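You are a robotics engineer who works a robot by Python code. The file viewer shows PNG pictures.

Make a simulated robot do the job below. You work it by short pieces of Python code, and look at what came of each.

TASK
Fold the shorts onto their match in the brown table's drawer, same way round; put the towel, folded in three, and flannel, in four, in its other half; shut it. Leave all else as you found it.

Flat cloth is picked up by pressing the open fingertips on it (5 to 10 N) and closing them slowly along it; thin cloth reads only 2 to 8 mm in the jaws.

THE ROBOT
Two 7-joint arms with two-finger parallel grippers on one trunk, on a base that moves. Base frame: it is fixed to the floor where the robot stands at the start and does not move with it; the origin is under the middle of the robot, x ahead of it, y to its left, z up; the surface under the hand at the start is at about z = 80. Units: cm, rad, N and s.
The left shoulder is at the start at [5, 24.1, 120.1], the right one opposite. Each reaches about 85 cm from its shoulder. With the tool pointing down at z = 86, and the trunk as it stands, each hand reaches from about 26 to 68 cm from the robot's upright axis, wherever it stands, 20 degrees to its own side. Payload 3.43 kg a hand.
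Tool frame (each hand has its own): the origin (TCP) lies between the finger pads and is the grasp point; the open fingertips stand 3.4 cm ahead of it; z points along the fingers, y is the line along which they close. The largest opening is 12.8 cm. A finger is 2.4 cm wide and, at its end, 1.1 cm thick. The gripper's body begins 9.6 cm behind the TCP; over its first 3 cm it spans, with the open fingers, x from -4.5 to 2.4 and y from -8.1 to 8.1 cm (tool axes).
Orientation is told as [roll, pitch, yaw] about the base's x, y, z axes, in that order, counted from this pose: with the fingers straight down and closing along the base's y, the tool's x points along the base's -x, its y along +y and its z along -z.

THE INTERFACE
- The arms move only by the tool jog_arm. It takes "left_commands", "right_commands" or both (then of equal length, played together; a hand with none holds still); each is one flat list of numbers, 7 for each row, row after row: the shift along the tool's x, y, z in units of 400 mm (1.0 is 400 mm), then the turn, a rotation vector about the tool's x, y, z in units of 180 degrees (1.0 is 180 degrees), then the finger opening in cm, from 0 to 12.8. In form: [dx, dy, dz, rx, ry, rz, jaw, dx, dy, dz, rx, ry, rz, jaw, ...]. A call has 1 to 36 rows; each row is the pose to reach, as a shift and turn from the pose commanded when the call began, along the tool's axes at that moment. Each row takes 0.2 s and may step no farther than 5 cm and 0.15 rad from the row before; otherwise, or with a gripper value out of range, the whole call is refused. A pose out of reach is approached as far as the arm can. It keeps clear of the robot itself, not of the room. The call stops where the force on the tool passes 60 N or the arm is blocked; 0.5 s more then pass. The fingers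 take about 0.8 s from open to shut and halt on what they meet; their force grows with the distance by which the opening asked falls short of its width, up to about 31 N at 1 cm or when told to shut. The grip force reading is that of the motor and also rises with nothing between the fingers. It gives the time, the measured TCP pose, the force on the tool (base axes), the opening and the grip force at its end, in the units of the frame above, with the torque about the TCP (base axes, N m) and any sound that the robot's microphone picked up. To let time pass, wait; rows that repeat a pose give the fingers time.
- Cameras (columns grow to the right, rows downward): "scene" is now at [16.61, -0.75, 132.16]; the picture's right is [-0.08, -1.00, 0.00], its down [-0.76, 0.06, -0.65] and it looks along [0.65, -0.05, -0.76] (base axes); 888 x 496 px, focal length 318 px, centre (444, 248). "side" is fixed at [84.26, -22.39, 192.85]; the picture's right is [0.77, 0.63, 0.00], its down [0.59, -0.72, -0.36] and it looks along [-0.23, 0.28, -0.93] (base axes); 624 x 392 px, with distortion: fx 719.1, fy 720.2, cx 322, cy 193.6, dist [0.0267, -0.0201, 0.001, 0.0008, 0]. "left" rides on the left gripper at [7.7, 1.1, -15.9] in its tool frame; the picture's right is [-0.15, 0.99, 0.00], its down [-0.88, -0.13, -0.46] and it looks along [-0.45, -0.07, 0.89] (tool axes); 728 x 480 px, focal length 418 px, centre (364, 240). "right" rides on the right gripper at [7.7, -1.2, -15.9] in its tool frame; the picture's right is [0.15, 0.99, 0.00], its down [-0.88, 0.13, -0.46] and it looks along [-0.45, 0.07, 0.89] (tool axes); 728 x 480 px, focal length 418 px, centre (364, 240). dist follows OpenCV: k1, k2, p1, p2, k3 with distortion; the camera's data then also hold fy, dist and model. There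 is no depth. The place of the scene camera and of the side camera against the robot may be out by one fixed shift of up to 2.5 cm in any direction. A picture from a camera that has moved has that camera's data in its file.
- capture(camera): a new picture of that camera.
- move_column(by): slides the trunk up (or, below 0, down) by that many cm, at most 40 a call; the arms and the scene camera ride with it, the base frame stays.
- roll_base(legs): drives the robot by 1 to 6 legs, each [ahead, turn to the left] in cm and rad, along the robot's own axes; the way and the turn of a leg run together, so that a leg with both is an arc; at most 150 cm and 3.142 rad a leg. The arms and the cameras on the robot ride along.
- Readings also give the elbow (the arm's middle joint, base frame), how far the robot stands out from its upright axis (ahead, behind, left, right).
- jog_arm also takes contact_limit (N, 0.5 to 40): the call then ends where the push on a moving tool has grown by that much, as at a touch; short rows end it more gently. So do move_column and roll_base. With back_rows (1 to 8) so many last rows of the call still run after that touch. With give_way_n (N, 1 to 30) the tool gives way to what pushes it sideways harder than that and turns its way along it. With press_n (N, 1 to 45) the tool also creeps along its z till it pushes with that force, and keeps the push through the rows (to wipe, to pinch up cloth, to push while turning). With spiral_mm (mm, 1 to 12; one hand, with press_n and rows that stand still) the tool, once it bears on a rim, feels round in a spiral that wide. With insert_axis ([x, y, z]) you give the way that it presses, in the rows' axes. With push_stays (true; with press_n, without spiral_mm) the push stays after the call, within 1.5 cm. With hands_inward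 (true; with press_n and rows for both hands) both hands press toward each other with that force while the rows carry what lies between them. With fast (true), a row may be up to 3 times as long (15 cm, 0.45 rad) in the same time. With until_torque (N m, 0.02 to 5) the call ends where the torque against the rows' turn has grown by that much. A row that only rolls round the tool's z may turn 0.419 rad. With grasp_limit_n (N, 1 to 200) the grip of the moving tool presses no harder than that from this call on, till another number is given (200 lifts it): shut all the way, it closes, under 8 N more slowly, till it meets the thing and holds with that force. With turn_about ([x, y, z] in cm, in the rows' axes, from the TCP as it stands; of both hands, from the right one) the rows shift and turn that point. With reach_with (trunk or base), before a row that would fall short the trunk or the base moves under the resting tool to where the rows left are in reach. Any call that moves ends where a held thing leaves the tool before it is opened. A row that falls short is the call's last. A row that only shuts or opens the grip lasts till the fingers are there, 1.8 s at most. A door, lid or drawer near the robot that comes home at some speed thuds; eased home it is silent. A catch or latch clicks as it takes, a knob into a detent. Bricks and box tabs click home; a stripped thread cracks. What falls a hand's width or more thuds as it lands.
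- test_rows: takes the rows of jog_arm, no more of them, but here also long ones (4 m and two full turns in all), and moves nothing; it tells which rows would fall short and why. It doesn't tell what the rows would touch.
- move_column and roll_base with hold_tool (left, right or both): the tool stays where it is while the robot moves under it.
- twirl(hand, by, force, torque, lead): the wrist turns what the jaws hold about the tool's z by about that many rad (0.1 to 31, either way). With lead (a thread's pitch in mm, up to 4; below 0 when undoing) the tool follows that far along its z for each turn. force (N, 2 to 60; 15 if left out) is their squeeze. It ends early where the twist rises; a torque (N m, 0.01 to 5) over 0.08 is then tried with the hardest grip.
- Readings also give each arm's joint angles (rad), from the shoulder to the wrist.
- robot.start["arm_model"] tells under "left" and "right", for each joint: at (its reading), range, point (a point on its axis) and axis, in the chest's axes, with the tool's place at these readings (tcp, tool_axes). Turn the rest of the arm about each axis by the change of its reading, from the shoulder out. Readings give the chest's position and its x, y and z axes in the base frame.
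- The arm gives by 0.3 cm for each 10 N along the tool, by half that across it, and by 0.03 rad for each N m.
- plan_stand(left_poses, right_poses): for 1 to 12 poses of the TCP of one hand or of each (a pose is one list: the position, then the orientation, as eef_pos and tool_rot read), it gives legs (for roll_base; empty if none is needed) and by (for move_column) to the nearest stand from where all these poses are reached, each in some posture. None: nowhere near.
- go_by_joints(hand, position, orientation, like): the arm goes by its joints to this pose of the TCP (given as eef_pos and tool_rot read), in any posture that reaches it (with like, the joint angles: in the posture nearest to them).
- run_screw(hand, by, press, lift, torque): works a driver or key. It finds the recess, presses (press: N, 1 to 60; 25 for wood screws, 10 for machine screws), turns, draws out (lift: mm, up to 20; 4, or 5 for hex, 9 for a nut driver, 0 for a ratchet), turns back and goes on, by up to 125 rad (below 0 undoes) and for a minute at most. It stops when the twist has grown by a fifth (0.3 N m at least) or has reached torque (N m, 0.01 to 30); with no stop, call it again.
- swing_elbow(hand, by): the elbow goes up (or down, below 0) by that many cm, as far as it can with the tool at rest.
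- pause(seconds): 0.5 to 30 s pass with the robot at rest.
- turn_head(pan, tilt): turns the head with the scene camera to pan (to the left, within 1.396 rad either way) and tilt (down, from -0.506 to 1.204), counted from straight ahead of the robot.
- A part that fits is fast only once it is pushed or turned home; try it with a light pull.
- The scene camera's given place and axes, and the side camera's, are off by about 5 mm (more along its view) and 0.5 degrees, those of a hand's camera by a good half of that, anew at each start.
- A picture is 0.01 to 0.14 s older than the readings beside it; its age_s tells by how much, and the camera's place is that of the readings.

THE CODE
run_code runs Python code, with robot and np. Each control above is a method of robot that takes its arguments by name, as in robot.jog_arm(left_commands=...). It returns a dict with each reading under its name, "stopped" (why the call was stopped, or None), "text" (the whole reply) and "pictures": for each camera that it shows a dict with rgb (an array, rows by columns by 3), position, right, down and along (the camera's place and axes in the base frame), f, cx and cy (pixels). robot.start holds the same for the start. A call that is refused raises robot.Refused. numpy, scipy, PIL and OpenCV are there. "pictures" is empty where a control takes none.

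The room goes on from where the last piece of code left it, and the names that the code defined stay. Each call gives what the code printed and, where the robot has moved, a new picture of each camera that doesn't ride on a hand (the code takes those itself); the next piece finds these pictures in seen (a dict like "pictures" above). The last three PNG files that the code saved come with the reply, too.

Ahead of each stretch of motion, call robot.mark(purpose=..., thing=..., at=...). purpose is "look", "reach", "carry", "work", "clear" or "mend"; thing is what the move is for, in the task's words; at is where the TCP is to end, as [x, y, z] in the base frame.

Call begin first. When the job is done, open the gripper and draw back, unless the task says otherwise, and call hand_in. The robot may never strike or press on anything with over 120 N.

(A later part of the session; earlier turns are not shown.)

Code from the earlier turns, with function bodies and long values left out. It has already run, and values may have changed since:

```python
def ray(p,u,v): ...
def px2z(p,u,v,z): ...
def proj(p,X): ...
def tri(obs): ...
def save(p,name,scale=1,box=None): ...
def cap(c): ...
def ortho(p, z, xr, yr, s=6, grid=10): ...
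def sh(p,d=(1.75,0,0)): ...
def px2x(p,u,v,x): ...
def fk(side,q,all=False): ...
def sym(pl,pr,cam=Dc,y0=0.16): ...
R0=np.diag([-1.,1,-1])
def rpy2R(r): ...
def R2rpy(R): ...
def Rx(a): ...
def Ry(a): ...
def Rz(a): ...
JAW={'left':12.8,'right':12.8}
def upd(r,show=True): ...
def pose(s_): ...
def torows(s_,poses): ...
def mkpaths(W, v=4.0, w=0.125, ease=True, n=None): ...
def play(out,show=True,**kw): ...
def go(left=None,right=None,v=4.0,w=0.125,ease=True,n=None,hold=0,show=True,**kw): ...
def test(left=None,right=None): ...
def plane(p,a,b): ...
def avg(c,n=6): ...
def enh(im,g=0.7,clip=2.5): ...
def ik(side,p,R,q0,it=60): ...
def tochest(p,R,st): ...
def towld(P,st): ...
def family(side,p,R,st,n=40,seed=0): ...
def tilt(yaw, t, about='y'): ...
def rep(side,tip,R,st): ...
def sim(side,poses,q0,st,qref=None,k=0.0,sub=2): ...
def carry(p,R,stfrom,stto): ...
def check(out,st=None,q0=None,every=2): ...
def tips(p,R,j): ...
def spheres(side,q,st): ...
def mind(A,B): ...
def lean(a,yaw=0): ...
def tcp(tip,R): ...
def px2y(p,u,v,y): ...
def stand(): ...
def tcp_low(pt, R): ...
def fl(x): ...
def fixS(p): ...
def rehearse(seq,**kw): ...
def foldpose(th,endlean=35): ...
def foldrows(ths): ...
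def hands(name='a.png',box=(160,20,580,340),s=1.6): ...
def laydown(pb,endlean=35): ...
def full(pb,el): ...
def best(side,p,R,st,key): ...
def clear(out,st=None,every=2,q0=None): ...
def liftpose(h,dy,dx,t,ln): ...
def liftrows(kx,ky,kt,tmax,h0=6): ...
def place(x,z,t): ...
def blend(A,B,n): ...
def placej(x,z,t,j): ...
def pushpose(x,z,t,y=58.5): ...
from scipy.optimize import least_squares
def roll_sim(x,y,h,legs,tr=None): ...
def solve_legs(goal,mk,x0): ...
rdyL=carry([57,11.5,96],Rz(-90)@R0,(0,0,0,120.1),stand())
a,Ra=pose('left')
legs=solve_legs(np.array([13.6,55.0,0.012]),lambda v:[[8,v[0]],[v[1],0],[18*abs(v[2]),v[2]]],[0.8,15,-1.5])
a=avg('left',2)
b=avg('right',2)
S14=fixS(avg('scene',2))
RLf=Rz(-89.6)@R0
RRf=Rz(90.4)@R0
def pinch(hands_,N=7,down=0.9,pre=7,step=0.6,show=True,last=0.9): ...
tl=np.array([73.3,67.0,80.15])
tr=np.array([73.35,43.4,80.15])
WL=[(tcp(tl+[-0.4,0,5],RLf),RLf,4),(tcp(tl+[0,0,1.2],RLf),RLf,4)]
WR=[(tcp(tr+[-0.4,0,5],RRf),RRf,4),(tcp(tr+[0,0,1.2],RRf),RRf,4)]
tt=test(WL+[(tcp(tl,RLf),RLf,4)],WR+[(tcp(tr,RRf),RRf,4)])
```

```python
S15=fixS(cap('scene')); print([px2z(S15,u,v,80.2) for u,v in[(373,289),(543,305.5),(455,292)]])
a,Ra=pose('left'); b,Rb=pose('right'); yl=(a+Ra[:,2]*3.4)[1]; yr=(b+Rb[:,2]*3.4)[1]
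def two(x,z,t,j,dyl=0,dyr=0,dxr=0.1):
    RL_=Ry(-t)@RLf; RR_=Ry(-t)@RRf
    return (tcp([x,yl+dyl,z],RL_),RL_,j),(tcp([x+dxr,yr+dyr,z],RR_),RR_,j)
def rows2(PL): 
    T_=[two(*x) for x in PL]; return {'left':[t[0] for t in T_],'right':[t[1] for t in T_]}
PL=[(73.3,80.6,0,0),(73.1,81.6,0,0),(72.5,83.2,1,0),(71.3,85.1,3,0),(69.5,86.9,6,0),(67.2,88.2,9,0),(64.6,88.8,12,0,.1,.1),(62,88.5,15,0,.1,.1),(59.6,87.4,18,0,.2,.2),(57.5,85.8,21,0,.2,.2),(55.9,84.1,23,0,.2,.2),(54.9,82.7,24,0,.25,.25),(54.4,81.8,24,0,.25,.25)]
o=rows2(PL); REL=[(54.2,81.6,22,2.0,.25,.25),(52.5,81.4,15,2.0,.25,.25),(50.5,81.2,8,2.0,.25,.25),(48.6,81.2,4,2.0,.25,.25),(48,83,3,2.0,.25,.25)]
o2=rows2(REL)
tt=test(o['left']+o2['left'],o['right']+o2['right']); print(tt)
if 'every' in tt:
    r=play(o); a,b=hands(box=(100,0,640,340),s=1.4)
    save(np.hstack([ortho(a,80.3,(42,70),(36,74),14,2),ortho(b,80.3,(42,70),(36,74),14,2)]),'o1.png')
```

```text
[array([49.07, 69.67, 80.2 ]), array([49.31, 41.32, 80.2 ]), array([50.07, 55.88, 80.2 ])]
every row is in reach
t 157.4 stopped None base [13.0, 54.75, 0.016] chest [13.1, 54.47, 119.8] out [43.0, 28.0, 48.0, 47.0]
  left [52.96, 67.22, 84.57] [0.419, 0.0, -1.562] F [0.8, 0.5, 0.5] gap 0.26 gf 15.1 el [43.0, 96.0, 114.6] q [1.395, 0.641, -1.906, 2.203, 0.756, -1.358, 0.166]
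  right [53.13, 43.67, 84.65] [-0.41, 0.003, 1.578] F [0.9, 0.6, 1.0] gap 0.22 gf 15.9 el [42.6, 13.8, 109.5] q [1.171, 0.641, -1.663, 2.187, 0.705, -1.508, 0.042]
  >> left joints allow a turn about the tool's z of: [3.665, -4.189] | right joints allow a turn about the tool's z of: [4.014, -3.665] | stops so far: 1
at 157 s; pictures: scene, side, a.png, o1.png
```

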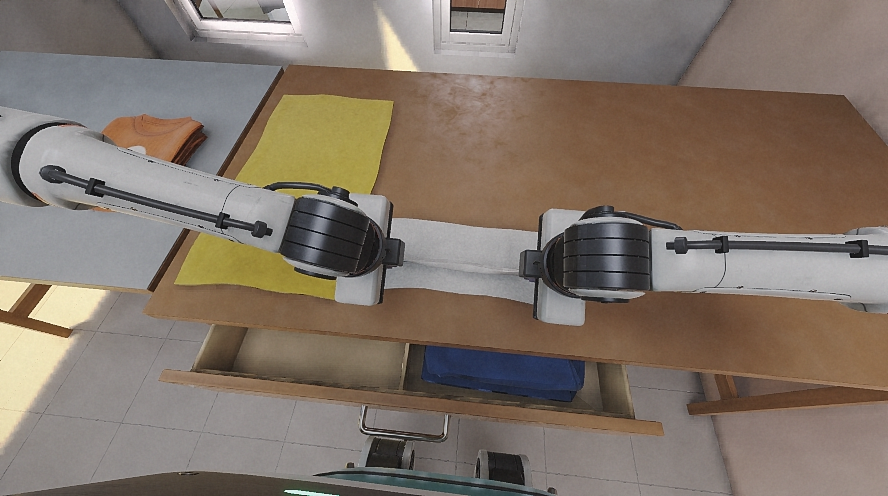

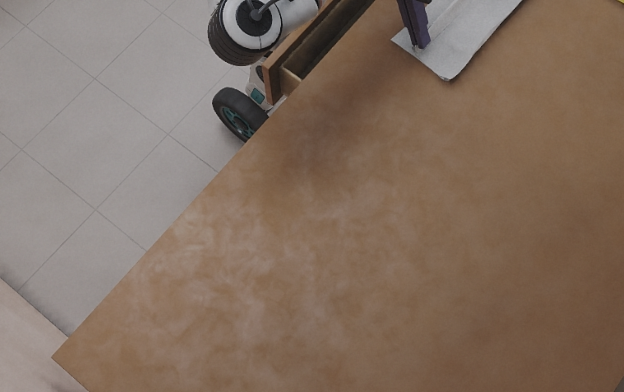

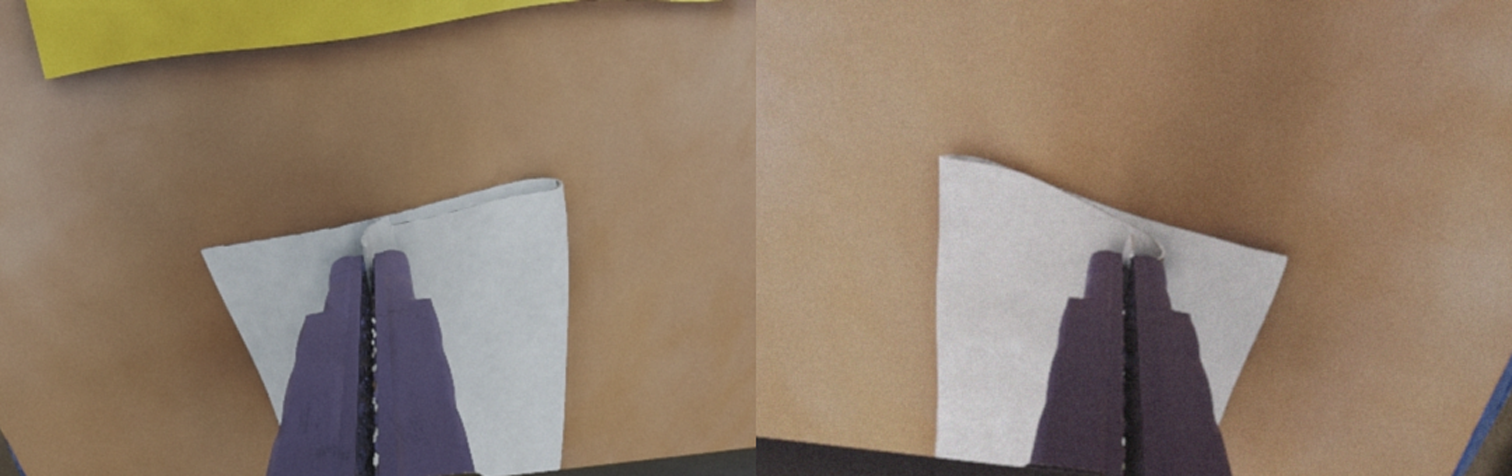

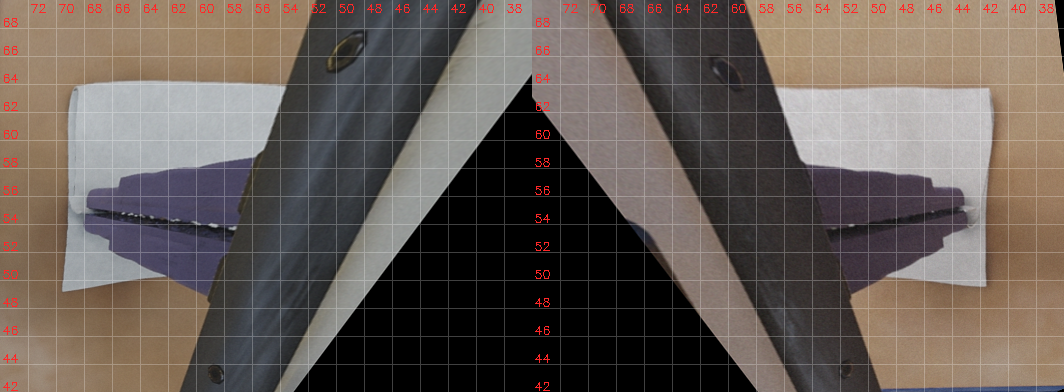

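```python
REL=[(54.1,81.7,23,0,.25,.25),(54.1,81.7,23,2.0,.25,.25),(53.2,81.5,18,2.0,.25,.25),(51.8,81.3,12,2.0,.25,.25),(50.3,81.2,7,2.0,.25,.25),(48.9,81.2,4,2.0,.25,.25),(48.0,81.8,3,2.0,.25,.25),(47.8,83.8,2,2.3,.25,.25),(48.5,87,1,2.8,.25,.25),(50,90,0,3.4,.25,.25),(51.3,91.8,0,3.8,.25,.25),(51.8,92.5,0,4,.25,.25)]
o2=rows2(REL)
tt=test(o2['left'],o2['right']); print(tt)
if 'every' in tt:
    robot.mark(purpose="clear",thing="the flannel",at=fl(o2['left'][-1][0]))
    r=play(o2); a,b=hands(box=(100,0,640,340),s=1.4)
    save(np.hstack([ortho(a,80.4,(42,70),(36,74),14,2),ortho(b,80.4,(42,70),(36,74),14,2)]),'o1.png')
```

```text
every row is in reach
t 160.9 stopped None base [13.0, 54.75, 0.016] chest [13.1, 54.46, 119.69] out [46.0, 28.0, 47.0, 46.0]
  left [51.89, 67.15, 95.92] [0.0, 0.002, -1.569] F [-0.5, 0.4, 0.3] gap 4.07 gf 0.1 el [43.6, 96.0, 121.0] q [1.627, 0.642, -1.641, 2.014, 1.595, -1.522, -0.213]
  right [51.85, 43.75, 95.86] [-0.009, 0.009, 1.58] F [-0.9, -0.4, -0.3] gap 3.85 gf 0.0 el [45.0, 14.9, 115.5] q [1.401, 0.599, -1.389, 2.018, 1.471, -1.716, -0.169]
  >> left joints allow a turn about the tool's z of: [2.793, -3.142] | right joints allow a turn about the tool's z of: [3.142, -2.793] | stops so far: 1
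at 161 s; pictures: scene, side, a.png, o1.png
```

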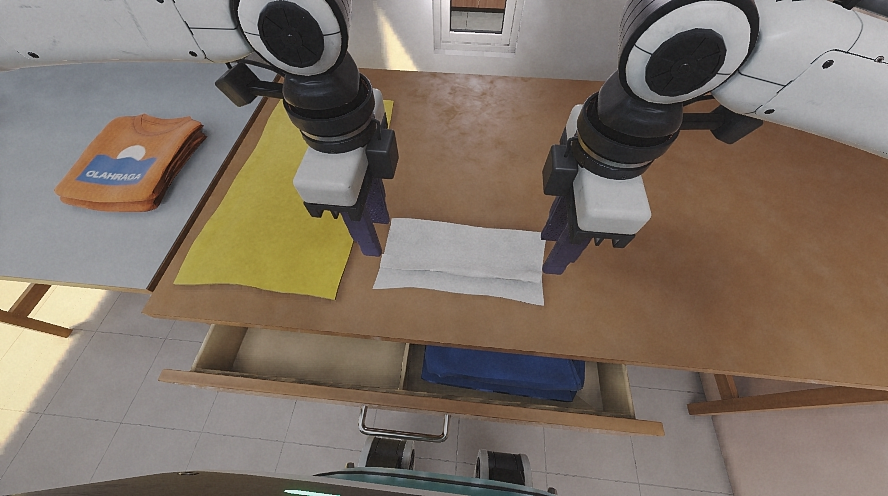

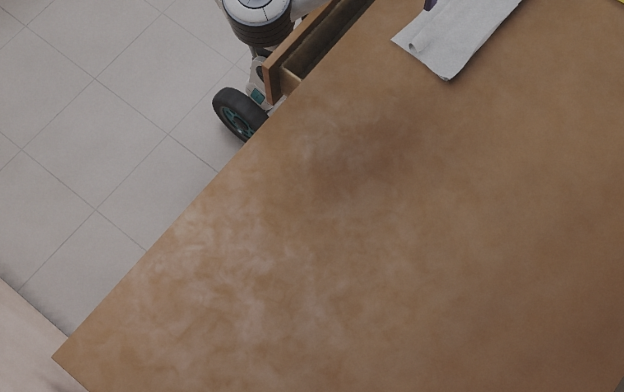

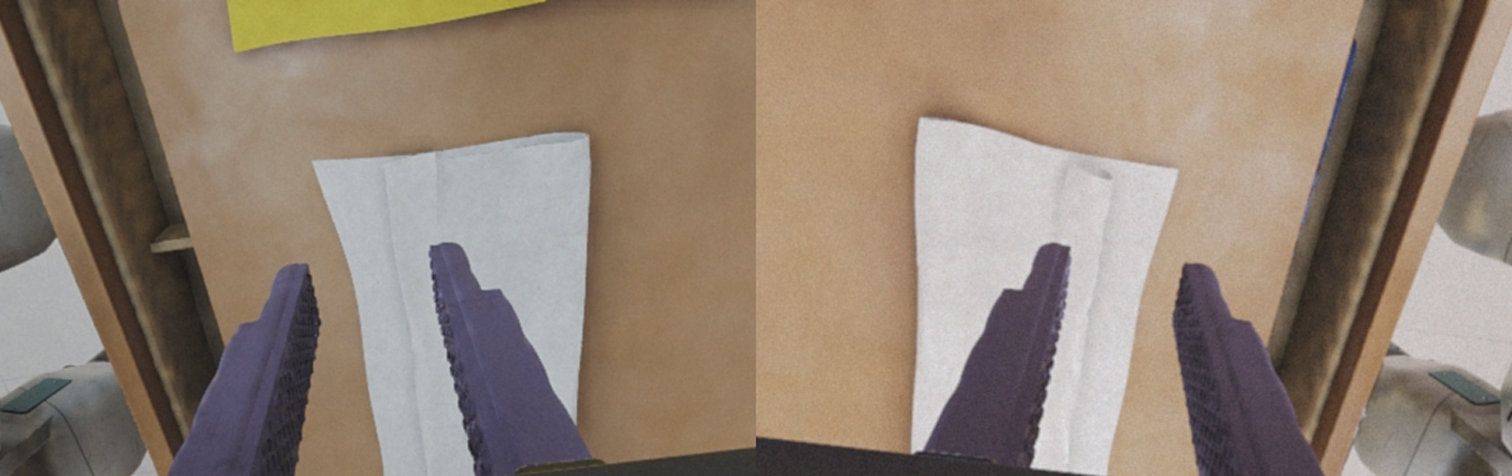

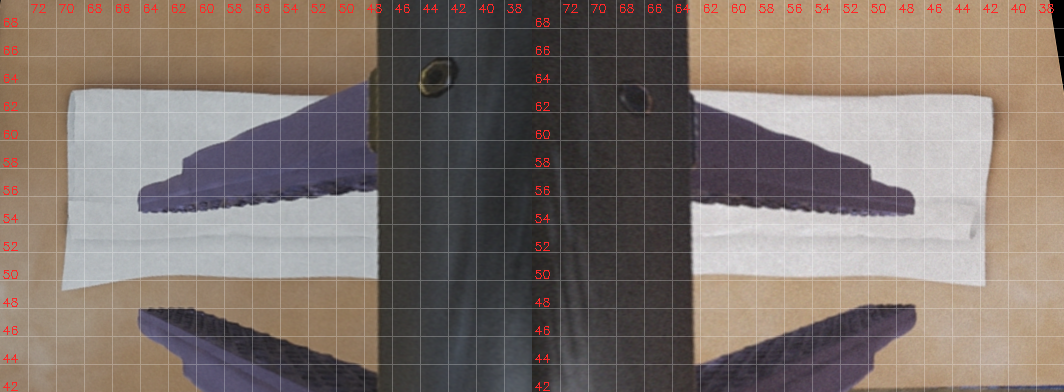

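```python
def con(im,lo=None,hi=None):
    g=im.astype(float); L_=g.mean(2); m=(L_>np.percentile(L_,70)); lo=lo or np.percentile(L_[m],1)-25; hi=hi or np.percentile(L_[m],99.5)+5
    return np.clip((g-lo)/(hi-lo)*255,0,255).astype(np.uint8)
a=avg('left',6); b=avg('right',6); S16=fixS(avg('scene',6)); D16=sh(avg('side',6))
save(np.hstack([con(a['rgb'][80:340,290:560]),con(b['rgb'][60:320,190:460])]),'a.png',3)
save(np.vstack([enh(ortho(S16,80.4,(46,66),(38,72),30,2),1,6),enh(ortho(D16,80.4,(46,66),(38,72),30,2),1,6)]),'o1.png')
```

```text
at 161 s; pictures: a.png, o1.png
```

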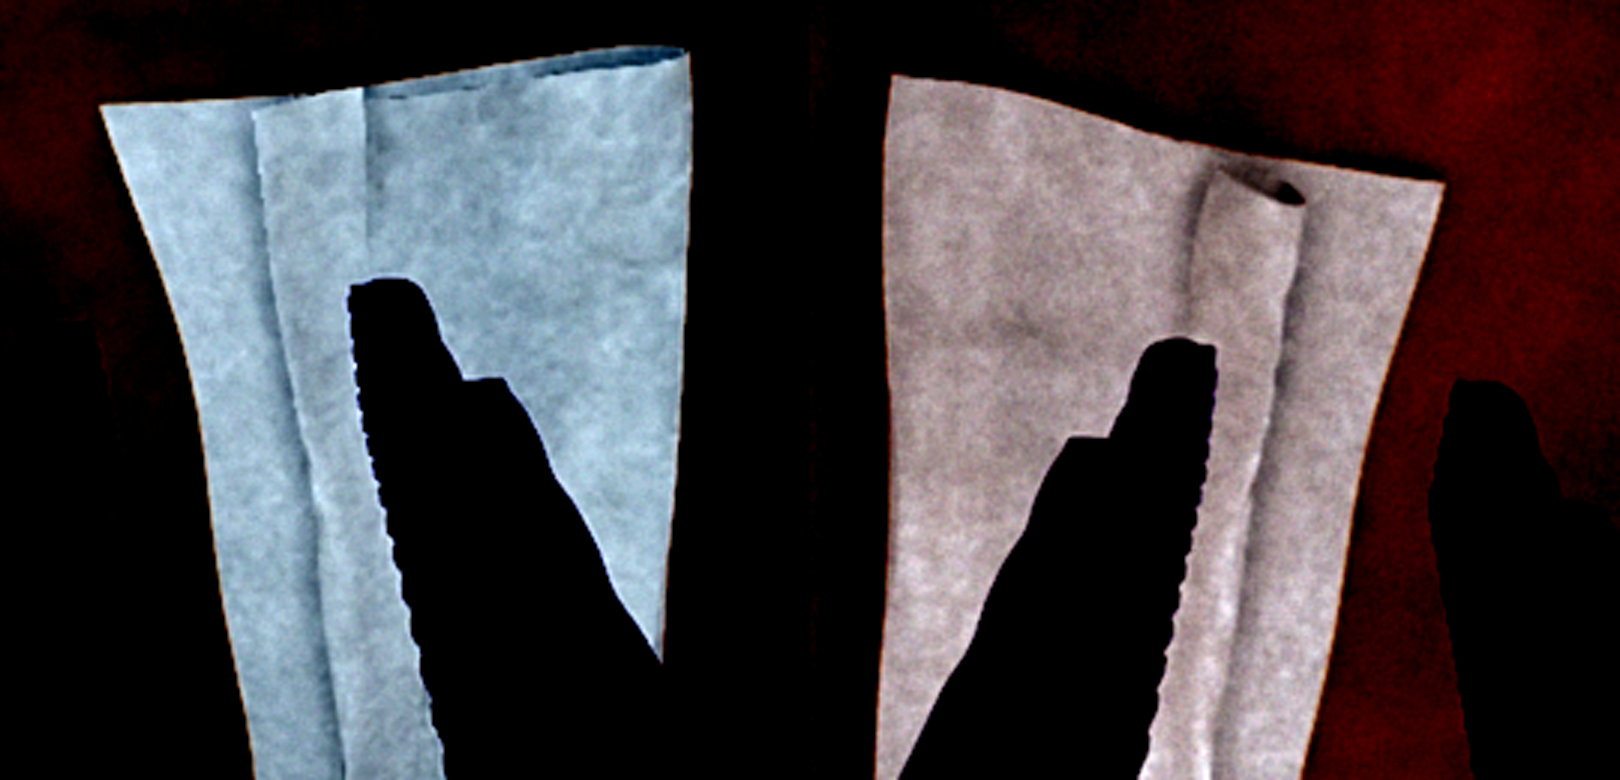

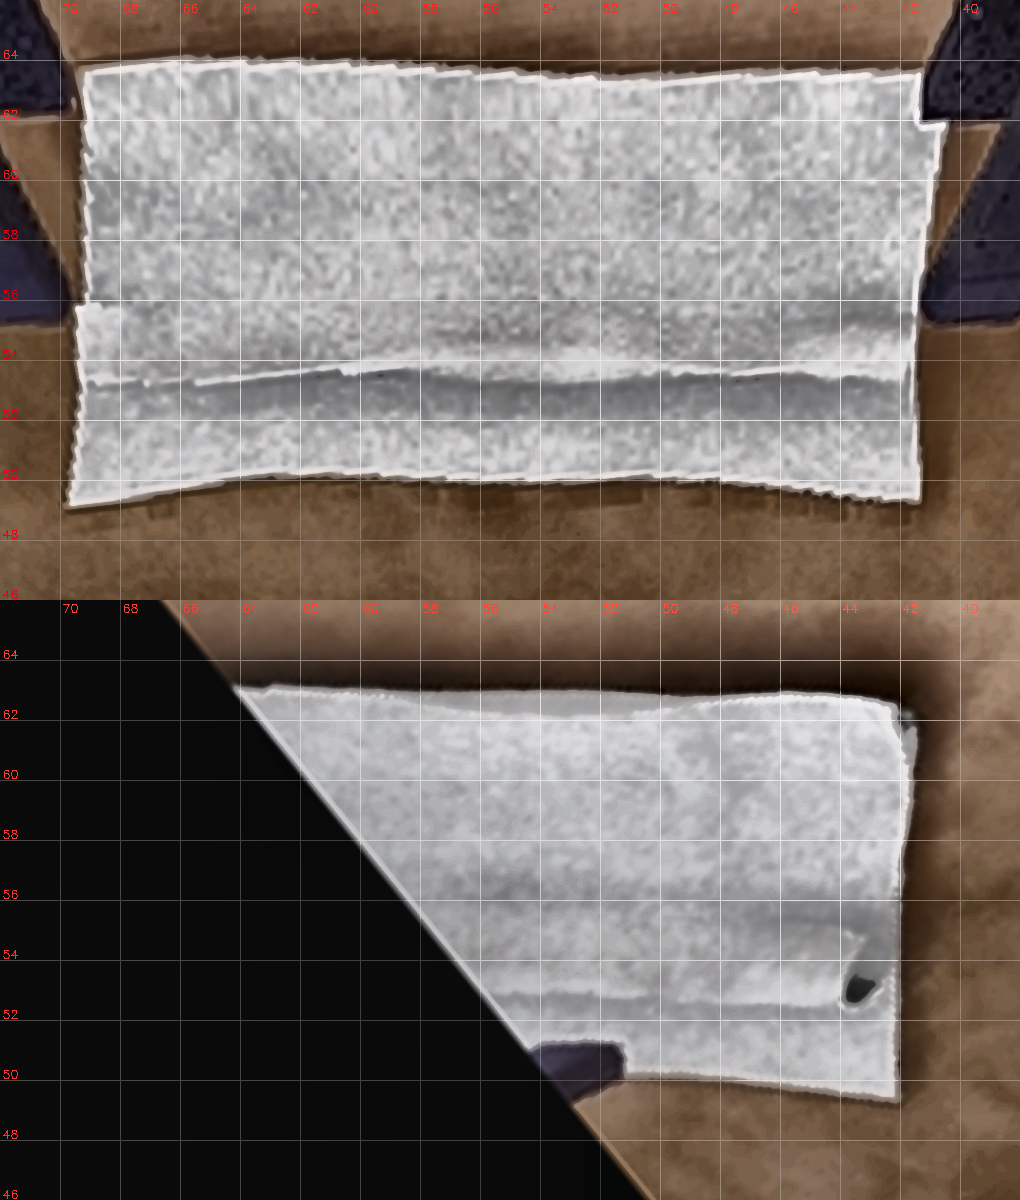

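```python
a,Ra=pose('left'); b,Rb=pose('right'); yl=64.6; yr=46.3
PL=[(53,91,0,3.5,2,-2),(55,87.8,0,3,1.2,-1.2),(57.3,84.6,0,2.5,.5,-.5),(58.6,82.2,0,2.2,.1,-.1),(58.9,81,0,2.2),(58.6,80.6,0,2.2)]+[(x,80.55,0,2.2) for x in(57.8,56.8,55.7,54.6,53.5,52.4,51.3,50.2,49.2)]+[(48.5,81.2,0,2.2),(48.3,83.5,0,2.4),(48.8,87,0,2.8,.5,-.5),(49.8,90,0,3.2,1,-1),(50.4,91.2,0,3.4,1.3,-1.3)]
o=rows2(PL); tt=test(o['left'],o['right']); print(tt)
if 'every' in tt:
    robot.mark(purpose="mend",thing="the flannel's turned-back edge",at=fl(o['left'][14][0]))
    r=play(o)
    a=avg('left',4); b=avg('right',4); S16=fixS(avg('scene',4)); D16=sh(avg('side',4))
    save(np.hstack([con(a['rgb'][40:340,250:600]),con(b['rgb'][40:340,140:490])]),'a.png',2.2)
    save(np.vstack([enh(ortho(S16,80.4,(42,66),(38,72),22,2),1,6),enh(ortho(D16,80.4,(42,66),(38,72),22,2),1,6)]),'o1.png')
```

```text
every row is in reach
t 165.7 stopped None base [13.0, 54.75, 0.016] chest [13.1, 54.46, 119.83] out [44.0, 28.0, 46.0, 45.0]
  left [50.41, 65.98, 94.6] [-0.004, -0.005, -1.56] F [1.1, -0.7, 0.0] gap 3.48 gf 0.1 el [44.0, 95.4, 120.6] q [1.606, 0.62, -1.665, 2.053, 1.566, -1.489, -0.141]
  right [50.55, 45.02, 94.6] [0.002, -0.002, 1.574] F [-0.7, -0.6, -1.6] gap 3.22 gf 0.1 el [45.2, 15.6, 114.8] q [1.374, 0.574, -1.408, 2.039, 1.449, -1.689, -0.117]
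  >> left joints allow a turn about the tool's z of: [2.793, -3.142] | right joints allow a turn about the tool's z of: [3.142, -2.793] | stops so far: 1
at 166 s; pictures: scene, side, a.png, o1.png
```

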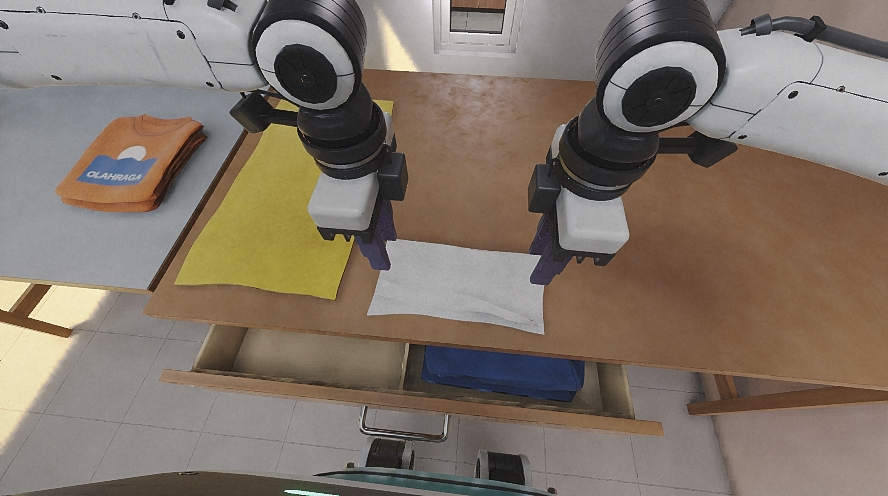

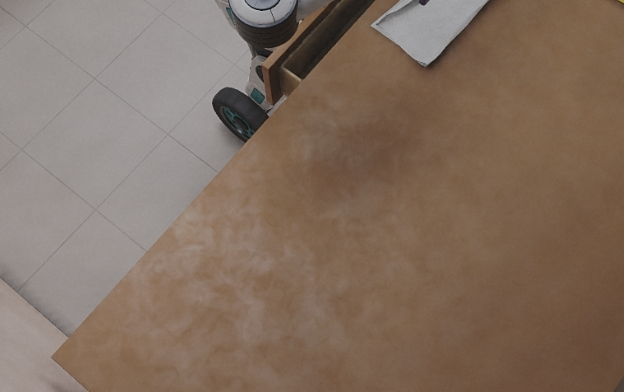

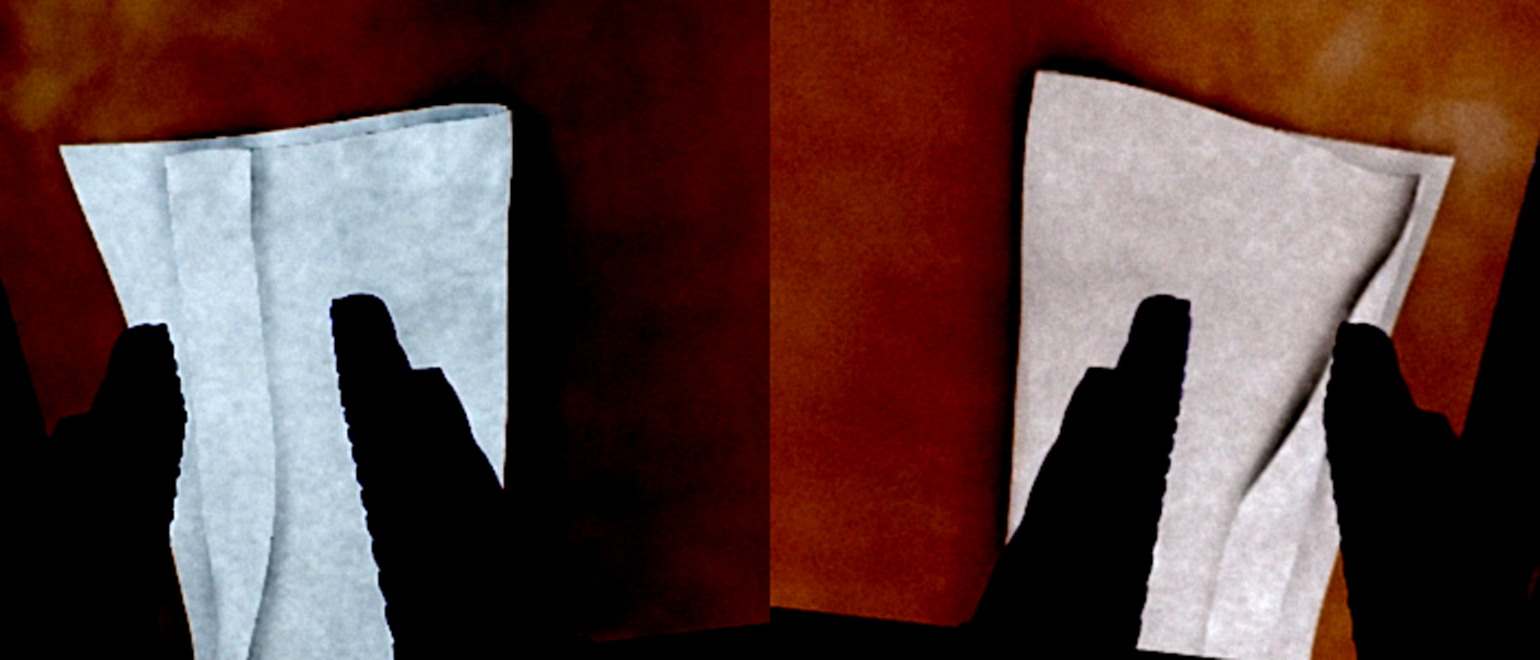

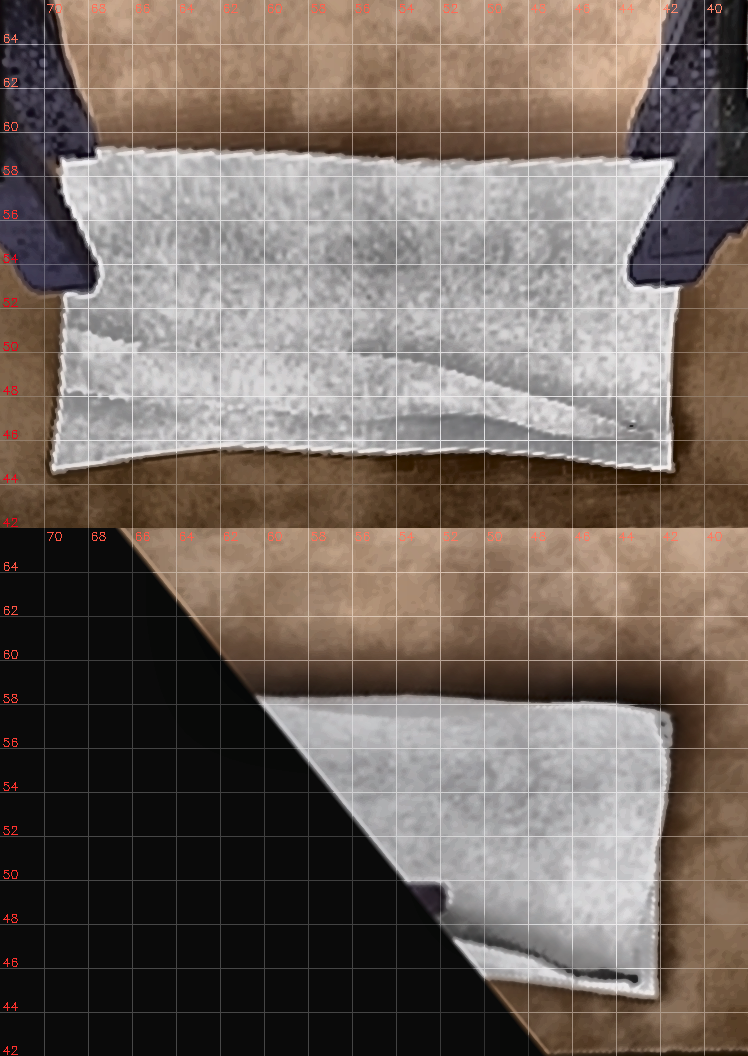

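```python
def one(side,x,y,z,t,j):
    R1=Ry(-t)@(RLf if side=='left' else RRf); return (tcp([x,y,z],R1),R1,j)
print([px2z(a,250+u/2.2,40+v/2.2,80.5) for u,v in[(250,150),(258,270),(272,450),(168,155),(175,280)]])
robot.mark(purpose="mend",thing="the flannel's turned-back edge",at=[48.7,64.8,83.7])
r=go(left=[one('left',51.4,64.9,85,-1.5,2.5),one('left',51.45,64.8,81.1,-1.5,2.5)],v=3,show=False)
xf=52.7; rows=[one('left',51.45,64.8,80.7,-1.5,2.5)]+[one('left',51.45,64.8,80.55,-1.5,2.5)]*5
js=np.linspace(2.5,8.3,13)
for k in range(1,14):
    j=js[min(k,12)]; jp=js[max(k-1,0)] if k<13 else js[12]
    rows.append(one('left',xf-jp/2-0.03,64.8,80.55,-np.degrees(0.1/(jp+1.1)),j))
r=play({'left':rows},press_n=5)
a=avg('left',4); save(con(a['rgb'][40:340,150:650]),'a.png',2.2)
```

```text
[array([50.79, 68.61, 80.5 ]), array([50.53, 64.72, 80.5 ]), array([50.14, 57.89, 80.5 ]), array([48.2 , 68.81, 80.5 ]), array([47.71, 64.75, 80.5 ])]
t 171.2 stopped None base [13.0, 54.75, 0.016] chest [13.09, 54.46, 119.82] out [44.0, 28.0, 45.0, 45.0]
  left [48.69, 64.68, 83.58] [0.0, -0.005, -1.569] F [2.5, 0.8, 4.4] gap 8.32 gf 0.0 el [44.4, 93.7, 114.3] q [1.384, 0.557, -1.796, 2.009, 1.283, -1.344, -0.08]
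  right [50.51, 45.01, 94.61] [0.002, -0.004, 1.574] F [-0.6, -0.7, -1.6] gap 3.22 gf 0.1 el [45.2, 15.6, 114.8] q [1.374, 0.574, -1.408, 2.04, 1.449, -1.689, -0.117]
  >> left joints allow a turn about the tool's z of: [2.967, -3.491] | stops so far: 1
at 171 s; pictures: scene, side, a.png
```

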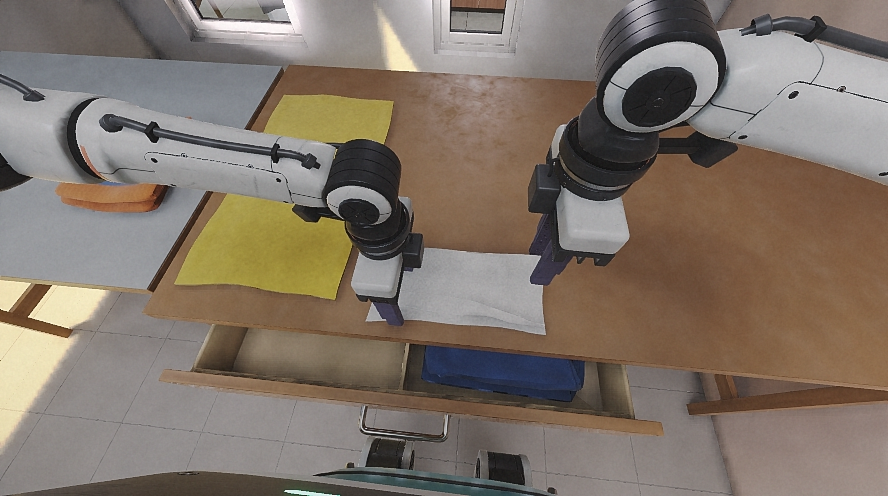

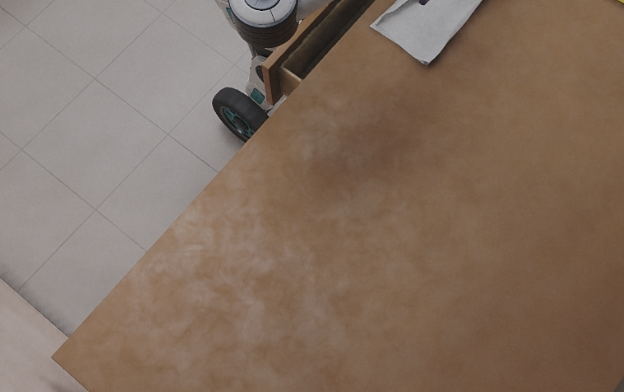

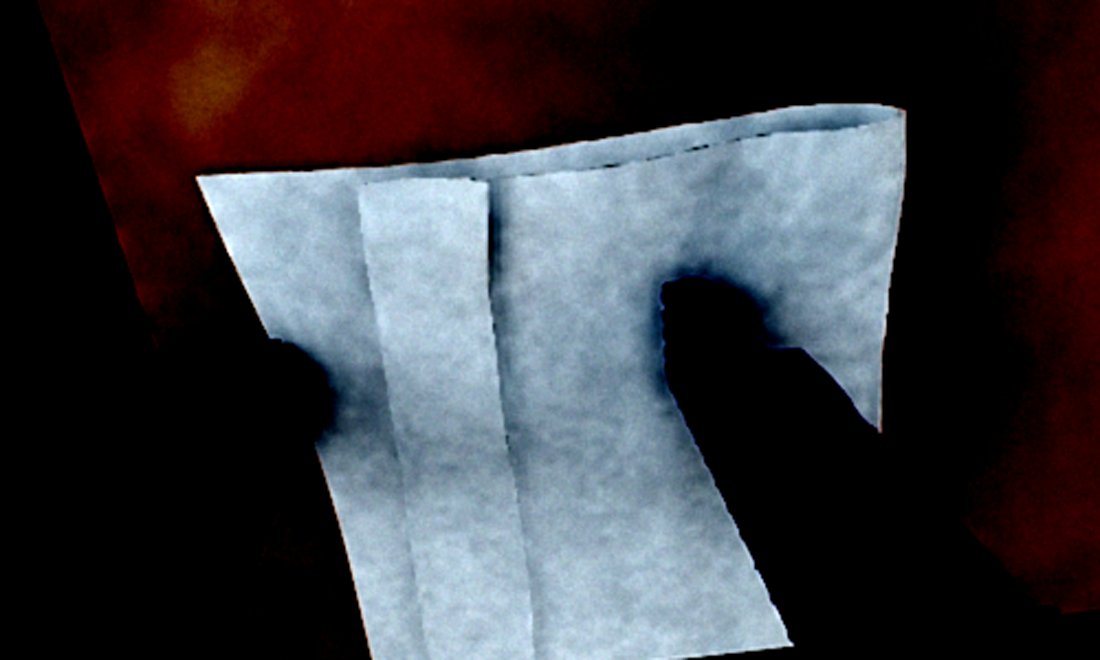

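```python
print([px2z(a,150+u/2.2,40+v/2.2,80.5) for u,v in[(487,183),(500,400),(530,640),(362,183),(392,400),(198,177),(905,110)]])
r=go(left=[one('left',48.7,64.8,81.6,0,8.3)],n=2,ease=False,show=False)
xf=52.9
rows=[one('left',xf-j/2,64.8+0.6*k/4,81.6,0,j) for k,j in enumerate([6.5,4.5,2.8,1.6,1.6])]+[one('left',xf-0.8,65.4,81.0,0,1.6)]
r=play({'left':rows},show=False)
rows=[one('left',xf-0.8,65.4,80.6,0,1.6)]+[one('left',xf-0.8,65.4,80.45,0,1.6)]*5
js=np.linspace(1.6,8.6,15)
for k in range(1,16):
    j=js[min(k,14)]; jp=js[k-1]
    rows.append(one('left',xf-jp/2,65.4,80.45,0,j))
r=play({'left':rows},press_n=5)
a=avg('left',4); save(con(a['rgb'][40:340,150:650]),'a.png',2.2)
```

```text
[array([49.65, 68.51, 80.5 ]), array([49.29, 63.66, 80.5 ]), array([49.18, 56.7 , 80.5 ]), array([47.15, 68.87, 80.5 ]), array([46.87, 64.02, 80.5 ]), array([43.89, 69.46, 80.5 ]), array([57.94, 68.73, 80.5 ])]
t 178.6 stopped None base [13.0, 54.75, 0.016] chest [13.09, 54.45, 119.83] out [44.0, 28.0, 46.0, 45.0]
  left [48.61, 65.35, 83.59] [-0.002, -0.002, -1.562] F [3.7, -0.2, 4.7] gap 8.55 gf 0.1 el [44.0, 94.3, 114.01] q [1.37, 0.578, -1.782, 2.018, 1.276, -1.36, -0.087]
  right [50.51, 45.01, 94.62] [0.002, -0.004, 1.574] F [-0.7, -0.6, -1.5] gap 3.22 gf 0.1 el [45.2, 15.6, 114.8] q [1.374, 0.574, -1.408, 2.04, 1.449, -1.689, -0.117]
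  >> left joints allow a turn about the tool's z of: [2.967, -3.491] | stops so far: 1
at 179 s; pictures: scene, side, a.png
```

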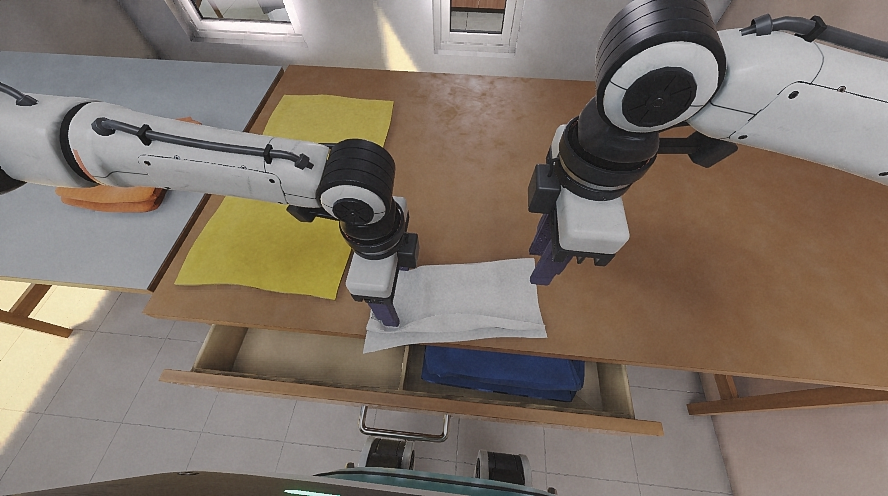

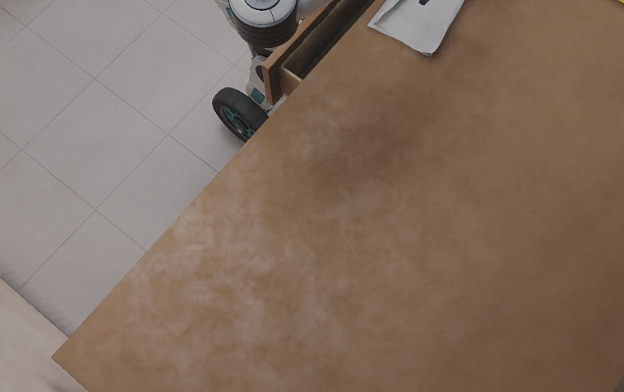

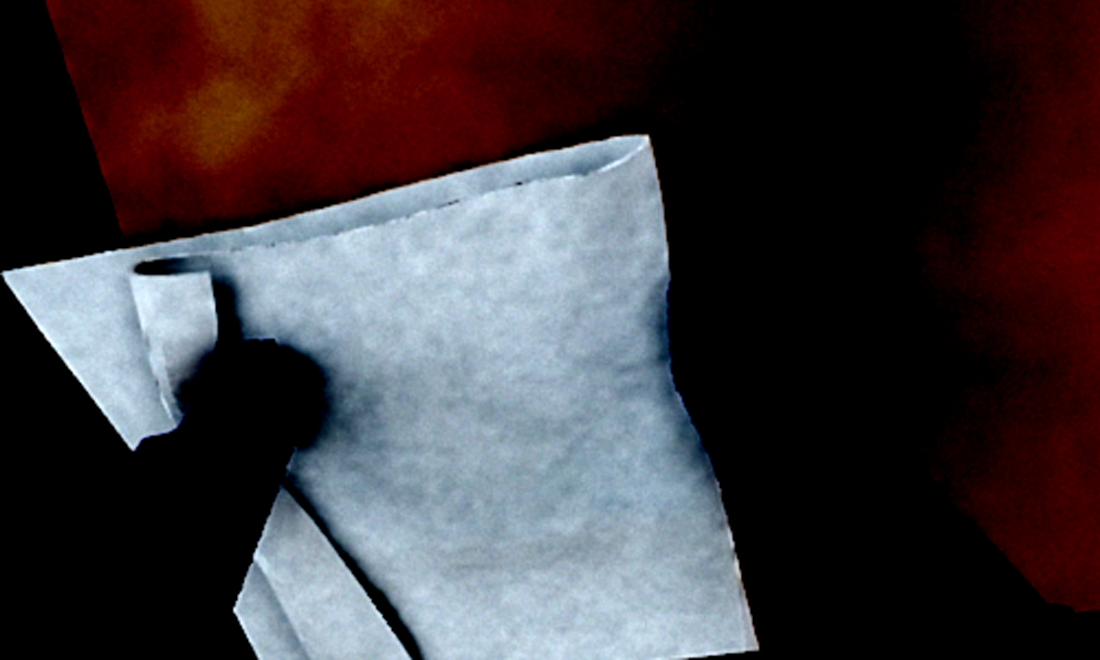

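```python
robot.mark(purpose="mend",thing="the flannel",at=[52.5,65,83.6])
r=go(left=[one('left',48.7,65.4,82.5,0,8.6),one('left',51.5,65.6,87,0,4)],right=[one('right',52,45.2,90,0,3),one('right',55,45.4,87,0,2.8)],v=2.5)
a=avg('left',3); b=avg('right',3); S16=fixS(avg('scene',3))
save(np.hstack([ortho(a,80.6,(36,64),(36,74),18,2),ortho(b,80.6,(36,64),(36,74),18,2)]),'o1.png')
save(np.hstack([con(a['rgb'][20:340,150:550]),con(b['rgb'][20:340,220:620])]),'a.png',2)
```

```text
t 180.1 stopped None base [13.0, 54.75, 0.016] chest [13.1, 54.47, 119.83] out [48.0, 28.0, 46.0, 44.0]
  left [51.44, 65.58, 90.32] [0.003, 0.005, -1.562] F [-0.4, 0.0, 0.5] gap 3.92 gf 0.0 el [44.4, 94.5, 117.4] q [1.487, 0.586, -1.672, 1.991, 1.44, -1.47, -0.159]
  right [54.97, 45.41, 90.39] [0.004, -0.002, 1.576] F [0.7, 0.7, 0.7] gap 2.92 gf 0.0 el [45.5, 16.8, 113.1] q [1.316, 0.529, -1.456, 1.847, 1.36, -1.614, -0.262]
  >> left joints allow a turn about the tool's z of: [2.793, -3.142] | right joints allow a turn about the tool's z of: [3.316, -2.618] | stops so far: 1
at 180 s; pictures: scene, side, o1.png, a.png
```

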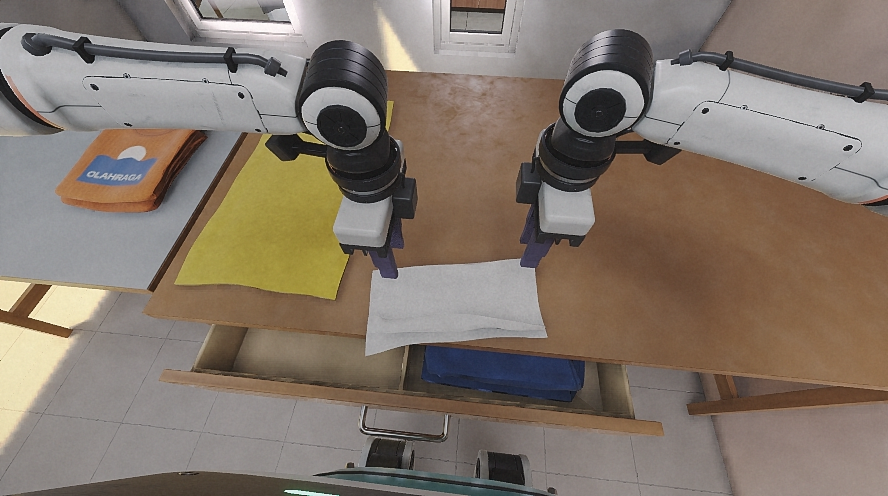

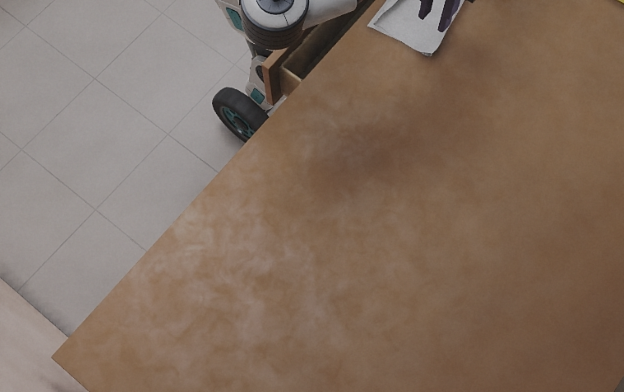

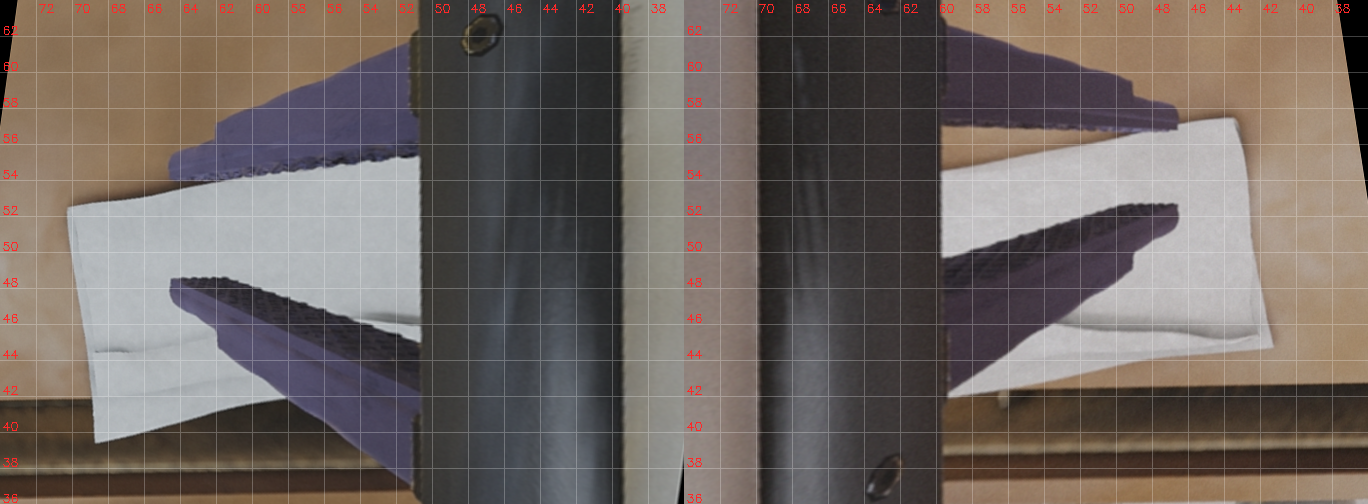

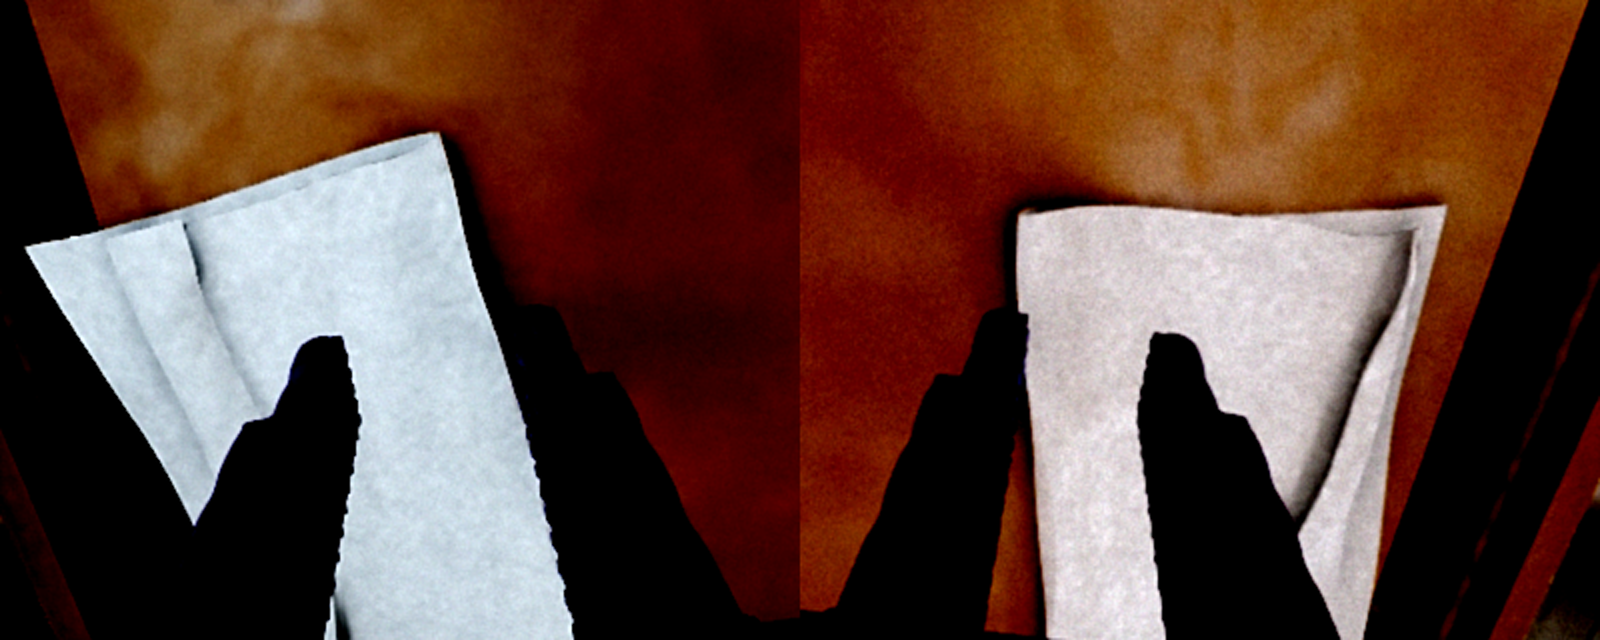

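```python
ang=10.3; nrm=np.array([np.cos(np.radians(ang)),np.sin(np.radians(ang)),0])
RLa=Rz(-90+ang)@R0; RRa=Rz(90+ang)@R0
tl=np.array([53.1,66.9,80.25])-0.85*nrm; tr=np.array([56.85,46.9,80.25])-0.85*nrm
robot.mark(purpose="mend",thing="the flannel",at=fl(tcp(tl,RLa)))
r=go(left=[(tcp(tl+[0,0,3.2],RLa),RLa,2.8),(tcp(tl+[0,0,1.1],RLa),RLa,2.8)],right=[(tcp(tr+[0,0,3.2],RRa),RRa,2.8),(tcp(tr+[0,0,1.1],RRa),RRa,2.8)],v=2.5,show=False)
r=pinch(['left','right'],7,down=0.75,step=0.65)
_=hands('b.png',box=(200,60,540,300),s=2)
a,Ra=pose('left'); b,Rb=pose('right'); tl=a+Ra[:,2]*3.4; tr=b+Rb[:,2]*3.4; mid=(tl+tr)/2; hw=np.linalg.norm(tl-tr)/2
def pair(c,angle,t,j,hw_):
    Q=Rz(angle); RL_=Q@Ry(-t)@Rz(-90)@R0; RR_=Q@Ry(-t)@Rz(90)@R0; d=Q@np.array([0,hw_,0])
    return (tcp(np.array(c)+d,RL_),RL_,j),(tcp(np.array(c)-d,RR_),RR_,j)
def rowsP(PL): 
    T_=[pair(*x) for x in PL]; return {'left':[t[0] for t in T_],'right':[t[1] for t in T_]}
ang0=np.degrees(np.arctan2(-(tl-tr)[0],(tl-tr)[1])); print(mid,hw,ang0)
PL=[(mid+[dx,dy,dz],an,0,0,hw) for dx,dy,dz,an in[(0,0,0.6,ang0),(0,0,2,ang0),(0.3,0,4.5,ang0),(1,0,7.5,9),(2,-.3,10.5,7),(3.3,-.7,13.3,5),(4.7,-1.1,15.6,3),(5.8,-1.4,17,1.5),(6.3,-1.5,17.5,0.7)]]
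r=play(rowsP(PL))
a=cap('left'); b=cap('right'); save(enh(cap('scene')['rgb'][100:340,320:600]),'a.png',4)
save(np.hstack([a['rgb'][0:340,150:600],b['rgb'][0:340,130:580]]),'c.png',1.7)
```

```text
t 194.4 stopped None base [13.0, 54.75, 0.016] chest [13.02, 54.46, 119.82] out [50.0, 28.0, 46.0, 42.0]
  left [52.26, 66.7, 83.59] [0.002, 0.0, -1.393] F [1.2, 0.2, 6.1] gap 0.22 gf 30.7 el [43.8, 94.7, 114.0] q [1.367, 0.593, -1.747, 1.904, 1.309, -1.356, -0.051]
  right [56.07, 46.79, 83.59] [-0.002, 0.0, 1.756] F [-0.3, -0.7, 8.5] gap 0.26 gf 8.5 el [45.5, 18.8, 110.0] q [1.218, 0.459, -1.534, 1.714, 1.241, -1.496, -0.483]
  >> left joints allow a turn about the tool's z of: [2.967, -3.142] | right joints allow a turn about the tool's z of: [3.84, -2.443] | stops so far: 1
[54.17 56.75 80.19] 10.13560750450716 10.833218833583878
t 196.7 stopped None base [13.0, 54.75, 0.016] chest [13.09, 54.46, 119.79] out [54.0, 28.0, 43.0, 43.0]
  left [60.31, 65.49, 100.86] [-0.002, -0.005, -1.562] F [1.4, 1.3, 0.4] gap 0.22 gf 31.5 el [45.8, 91.8, 122.1] q [1.649, 0.49, -1.529, 1.63, 1.648, -1.641, -0.429]
  right [60.52, 45.05, 100.75] [0.002, 0.0, 1.58] F [0.7, -0.3, -1.2] gap 0.22 gf 9.4 el [47.2, 18.8, 118.19] q [1.497, 0.457, -1.33, 1.625, 1.517, -1.782, -0.412]
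  >> left joints allow a turn about the tool's z of: [2.443, -3.491] | right joints allow a turn about the tool's z of: [3.316, -2.443] | stops so far: 1
at 197 s; pictures: scene, side, b.png, a.png, c.png
```

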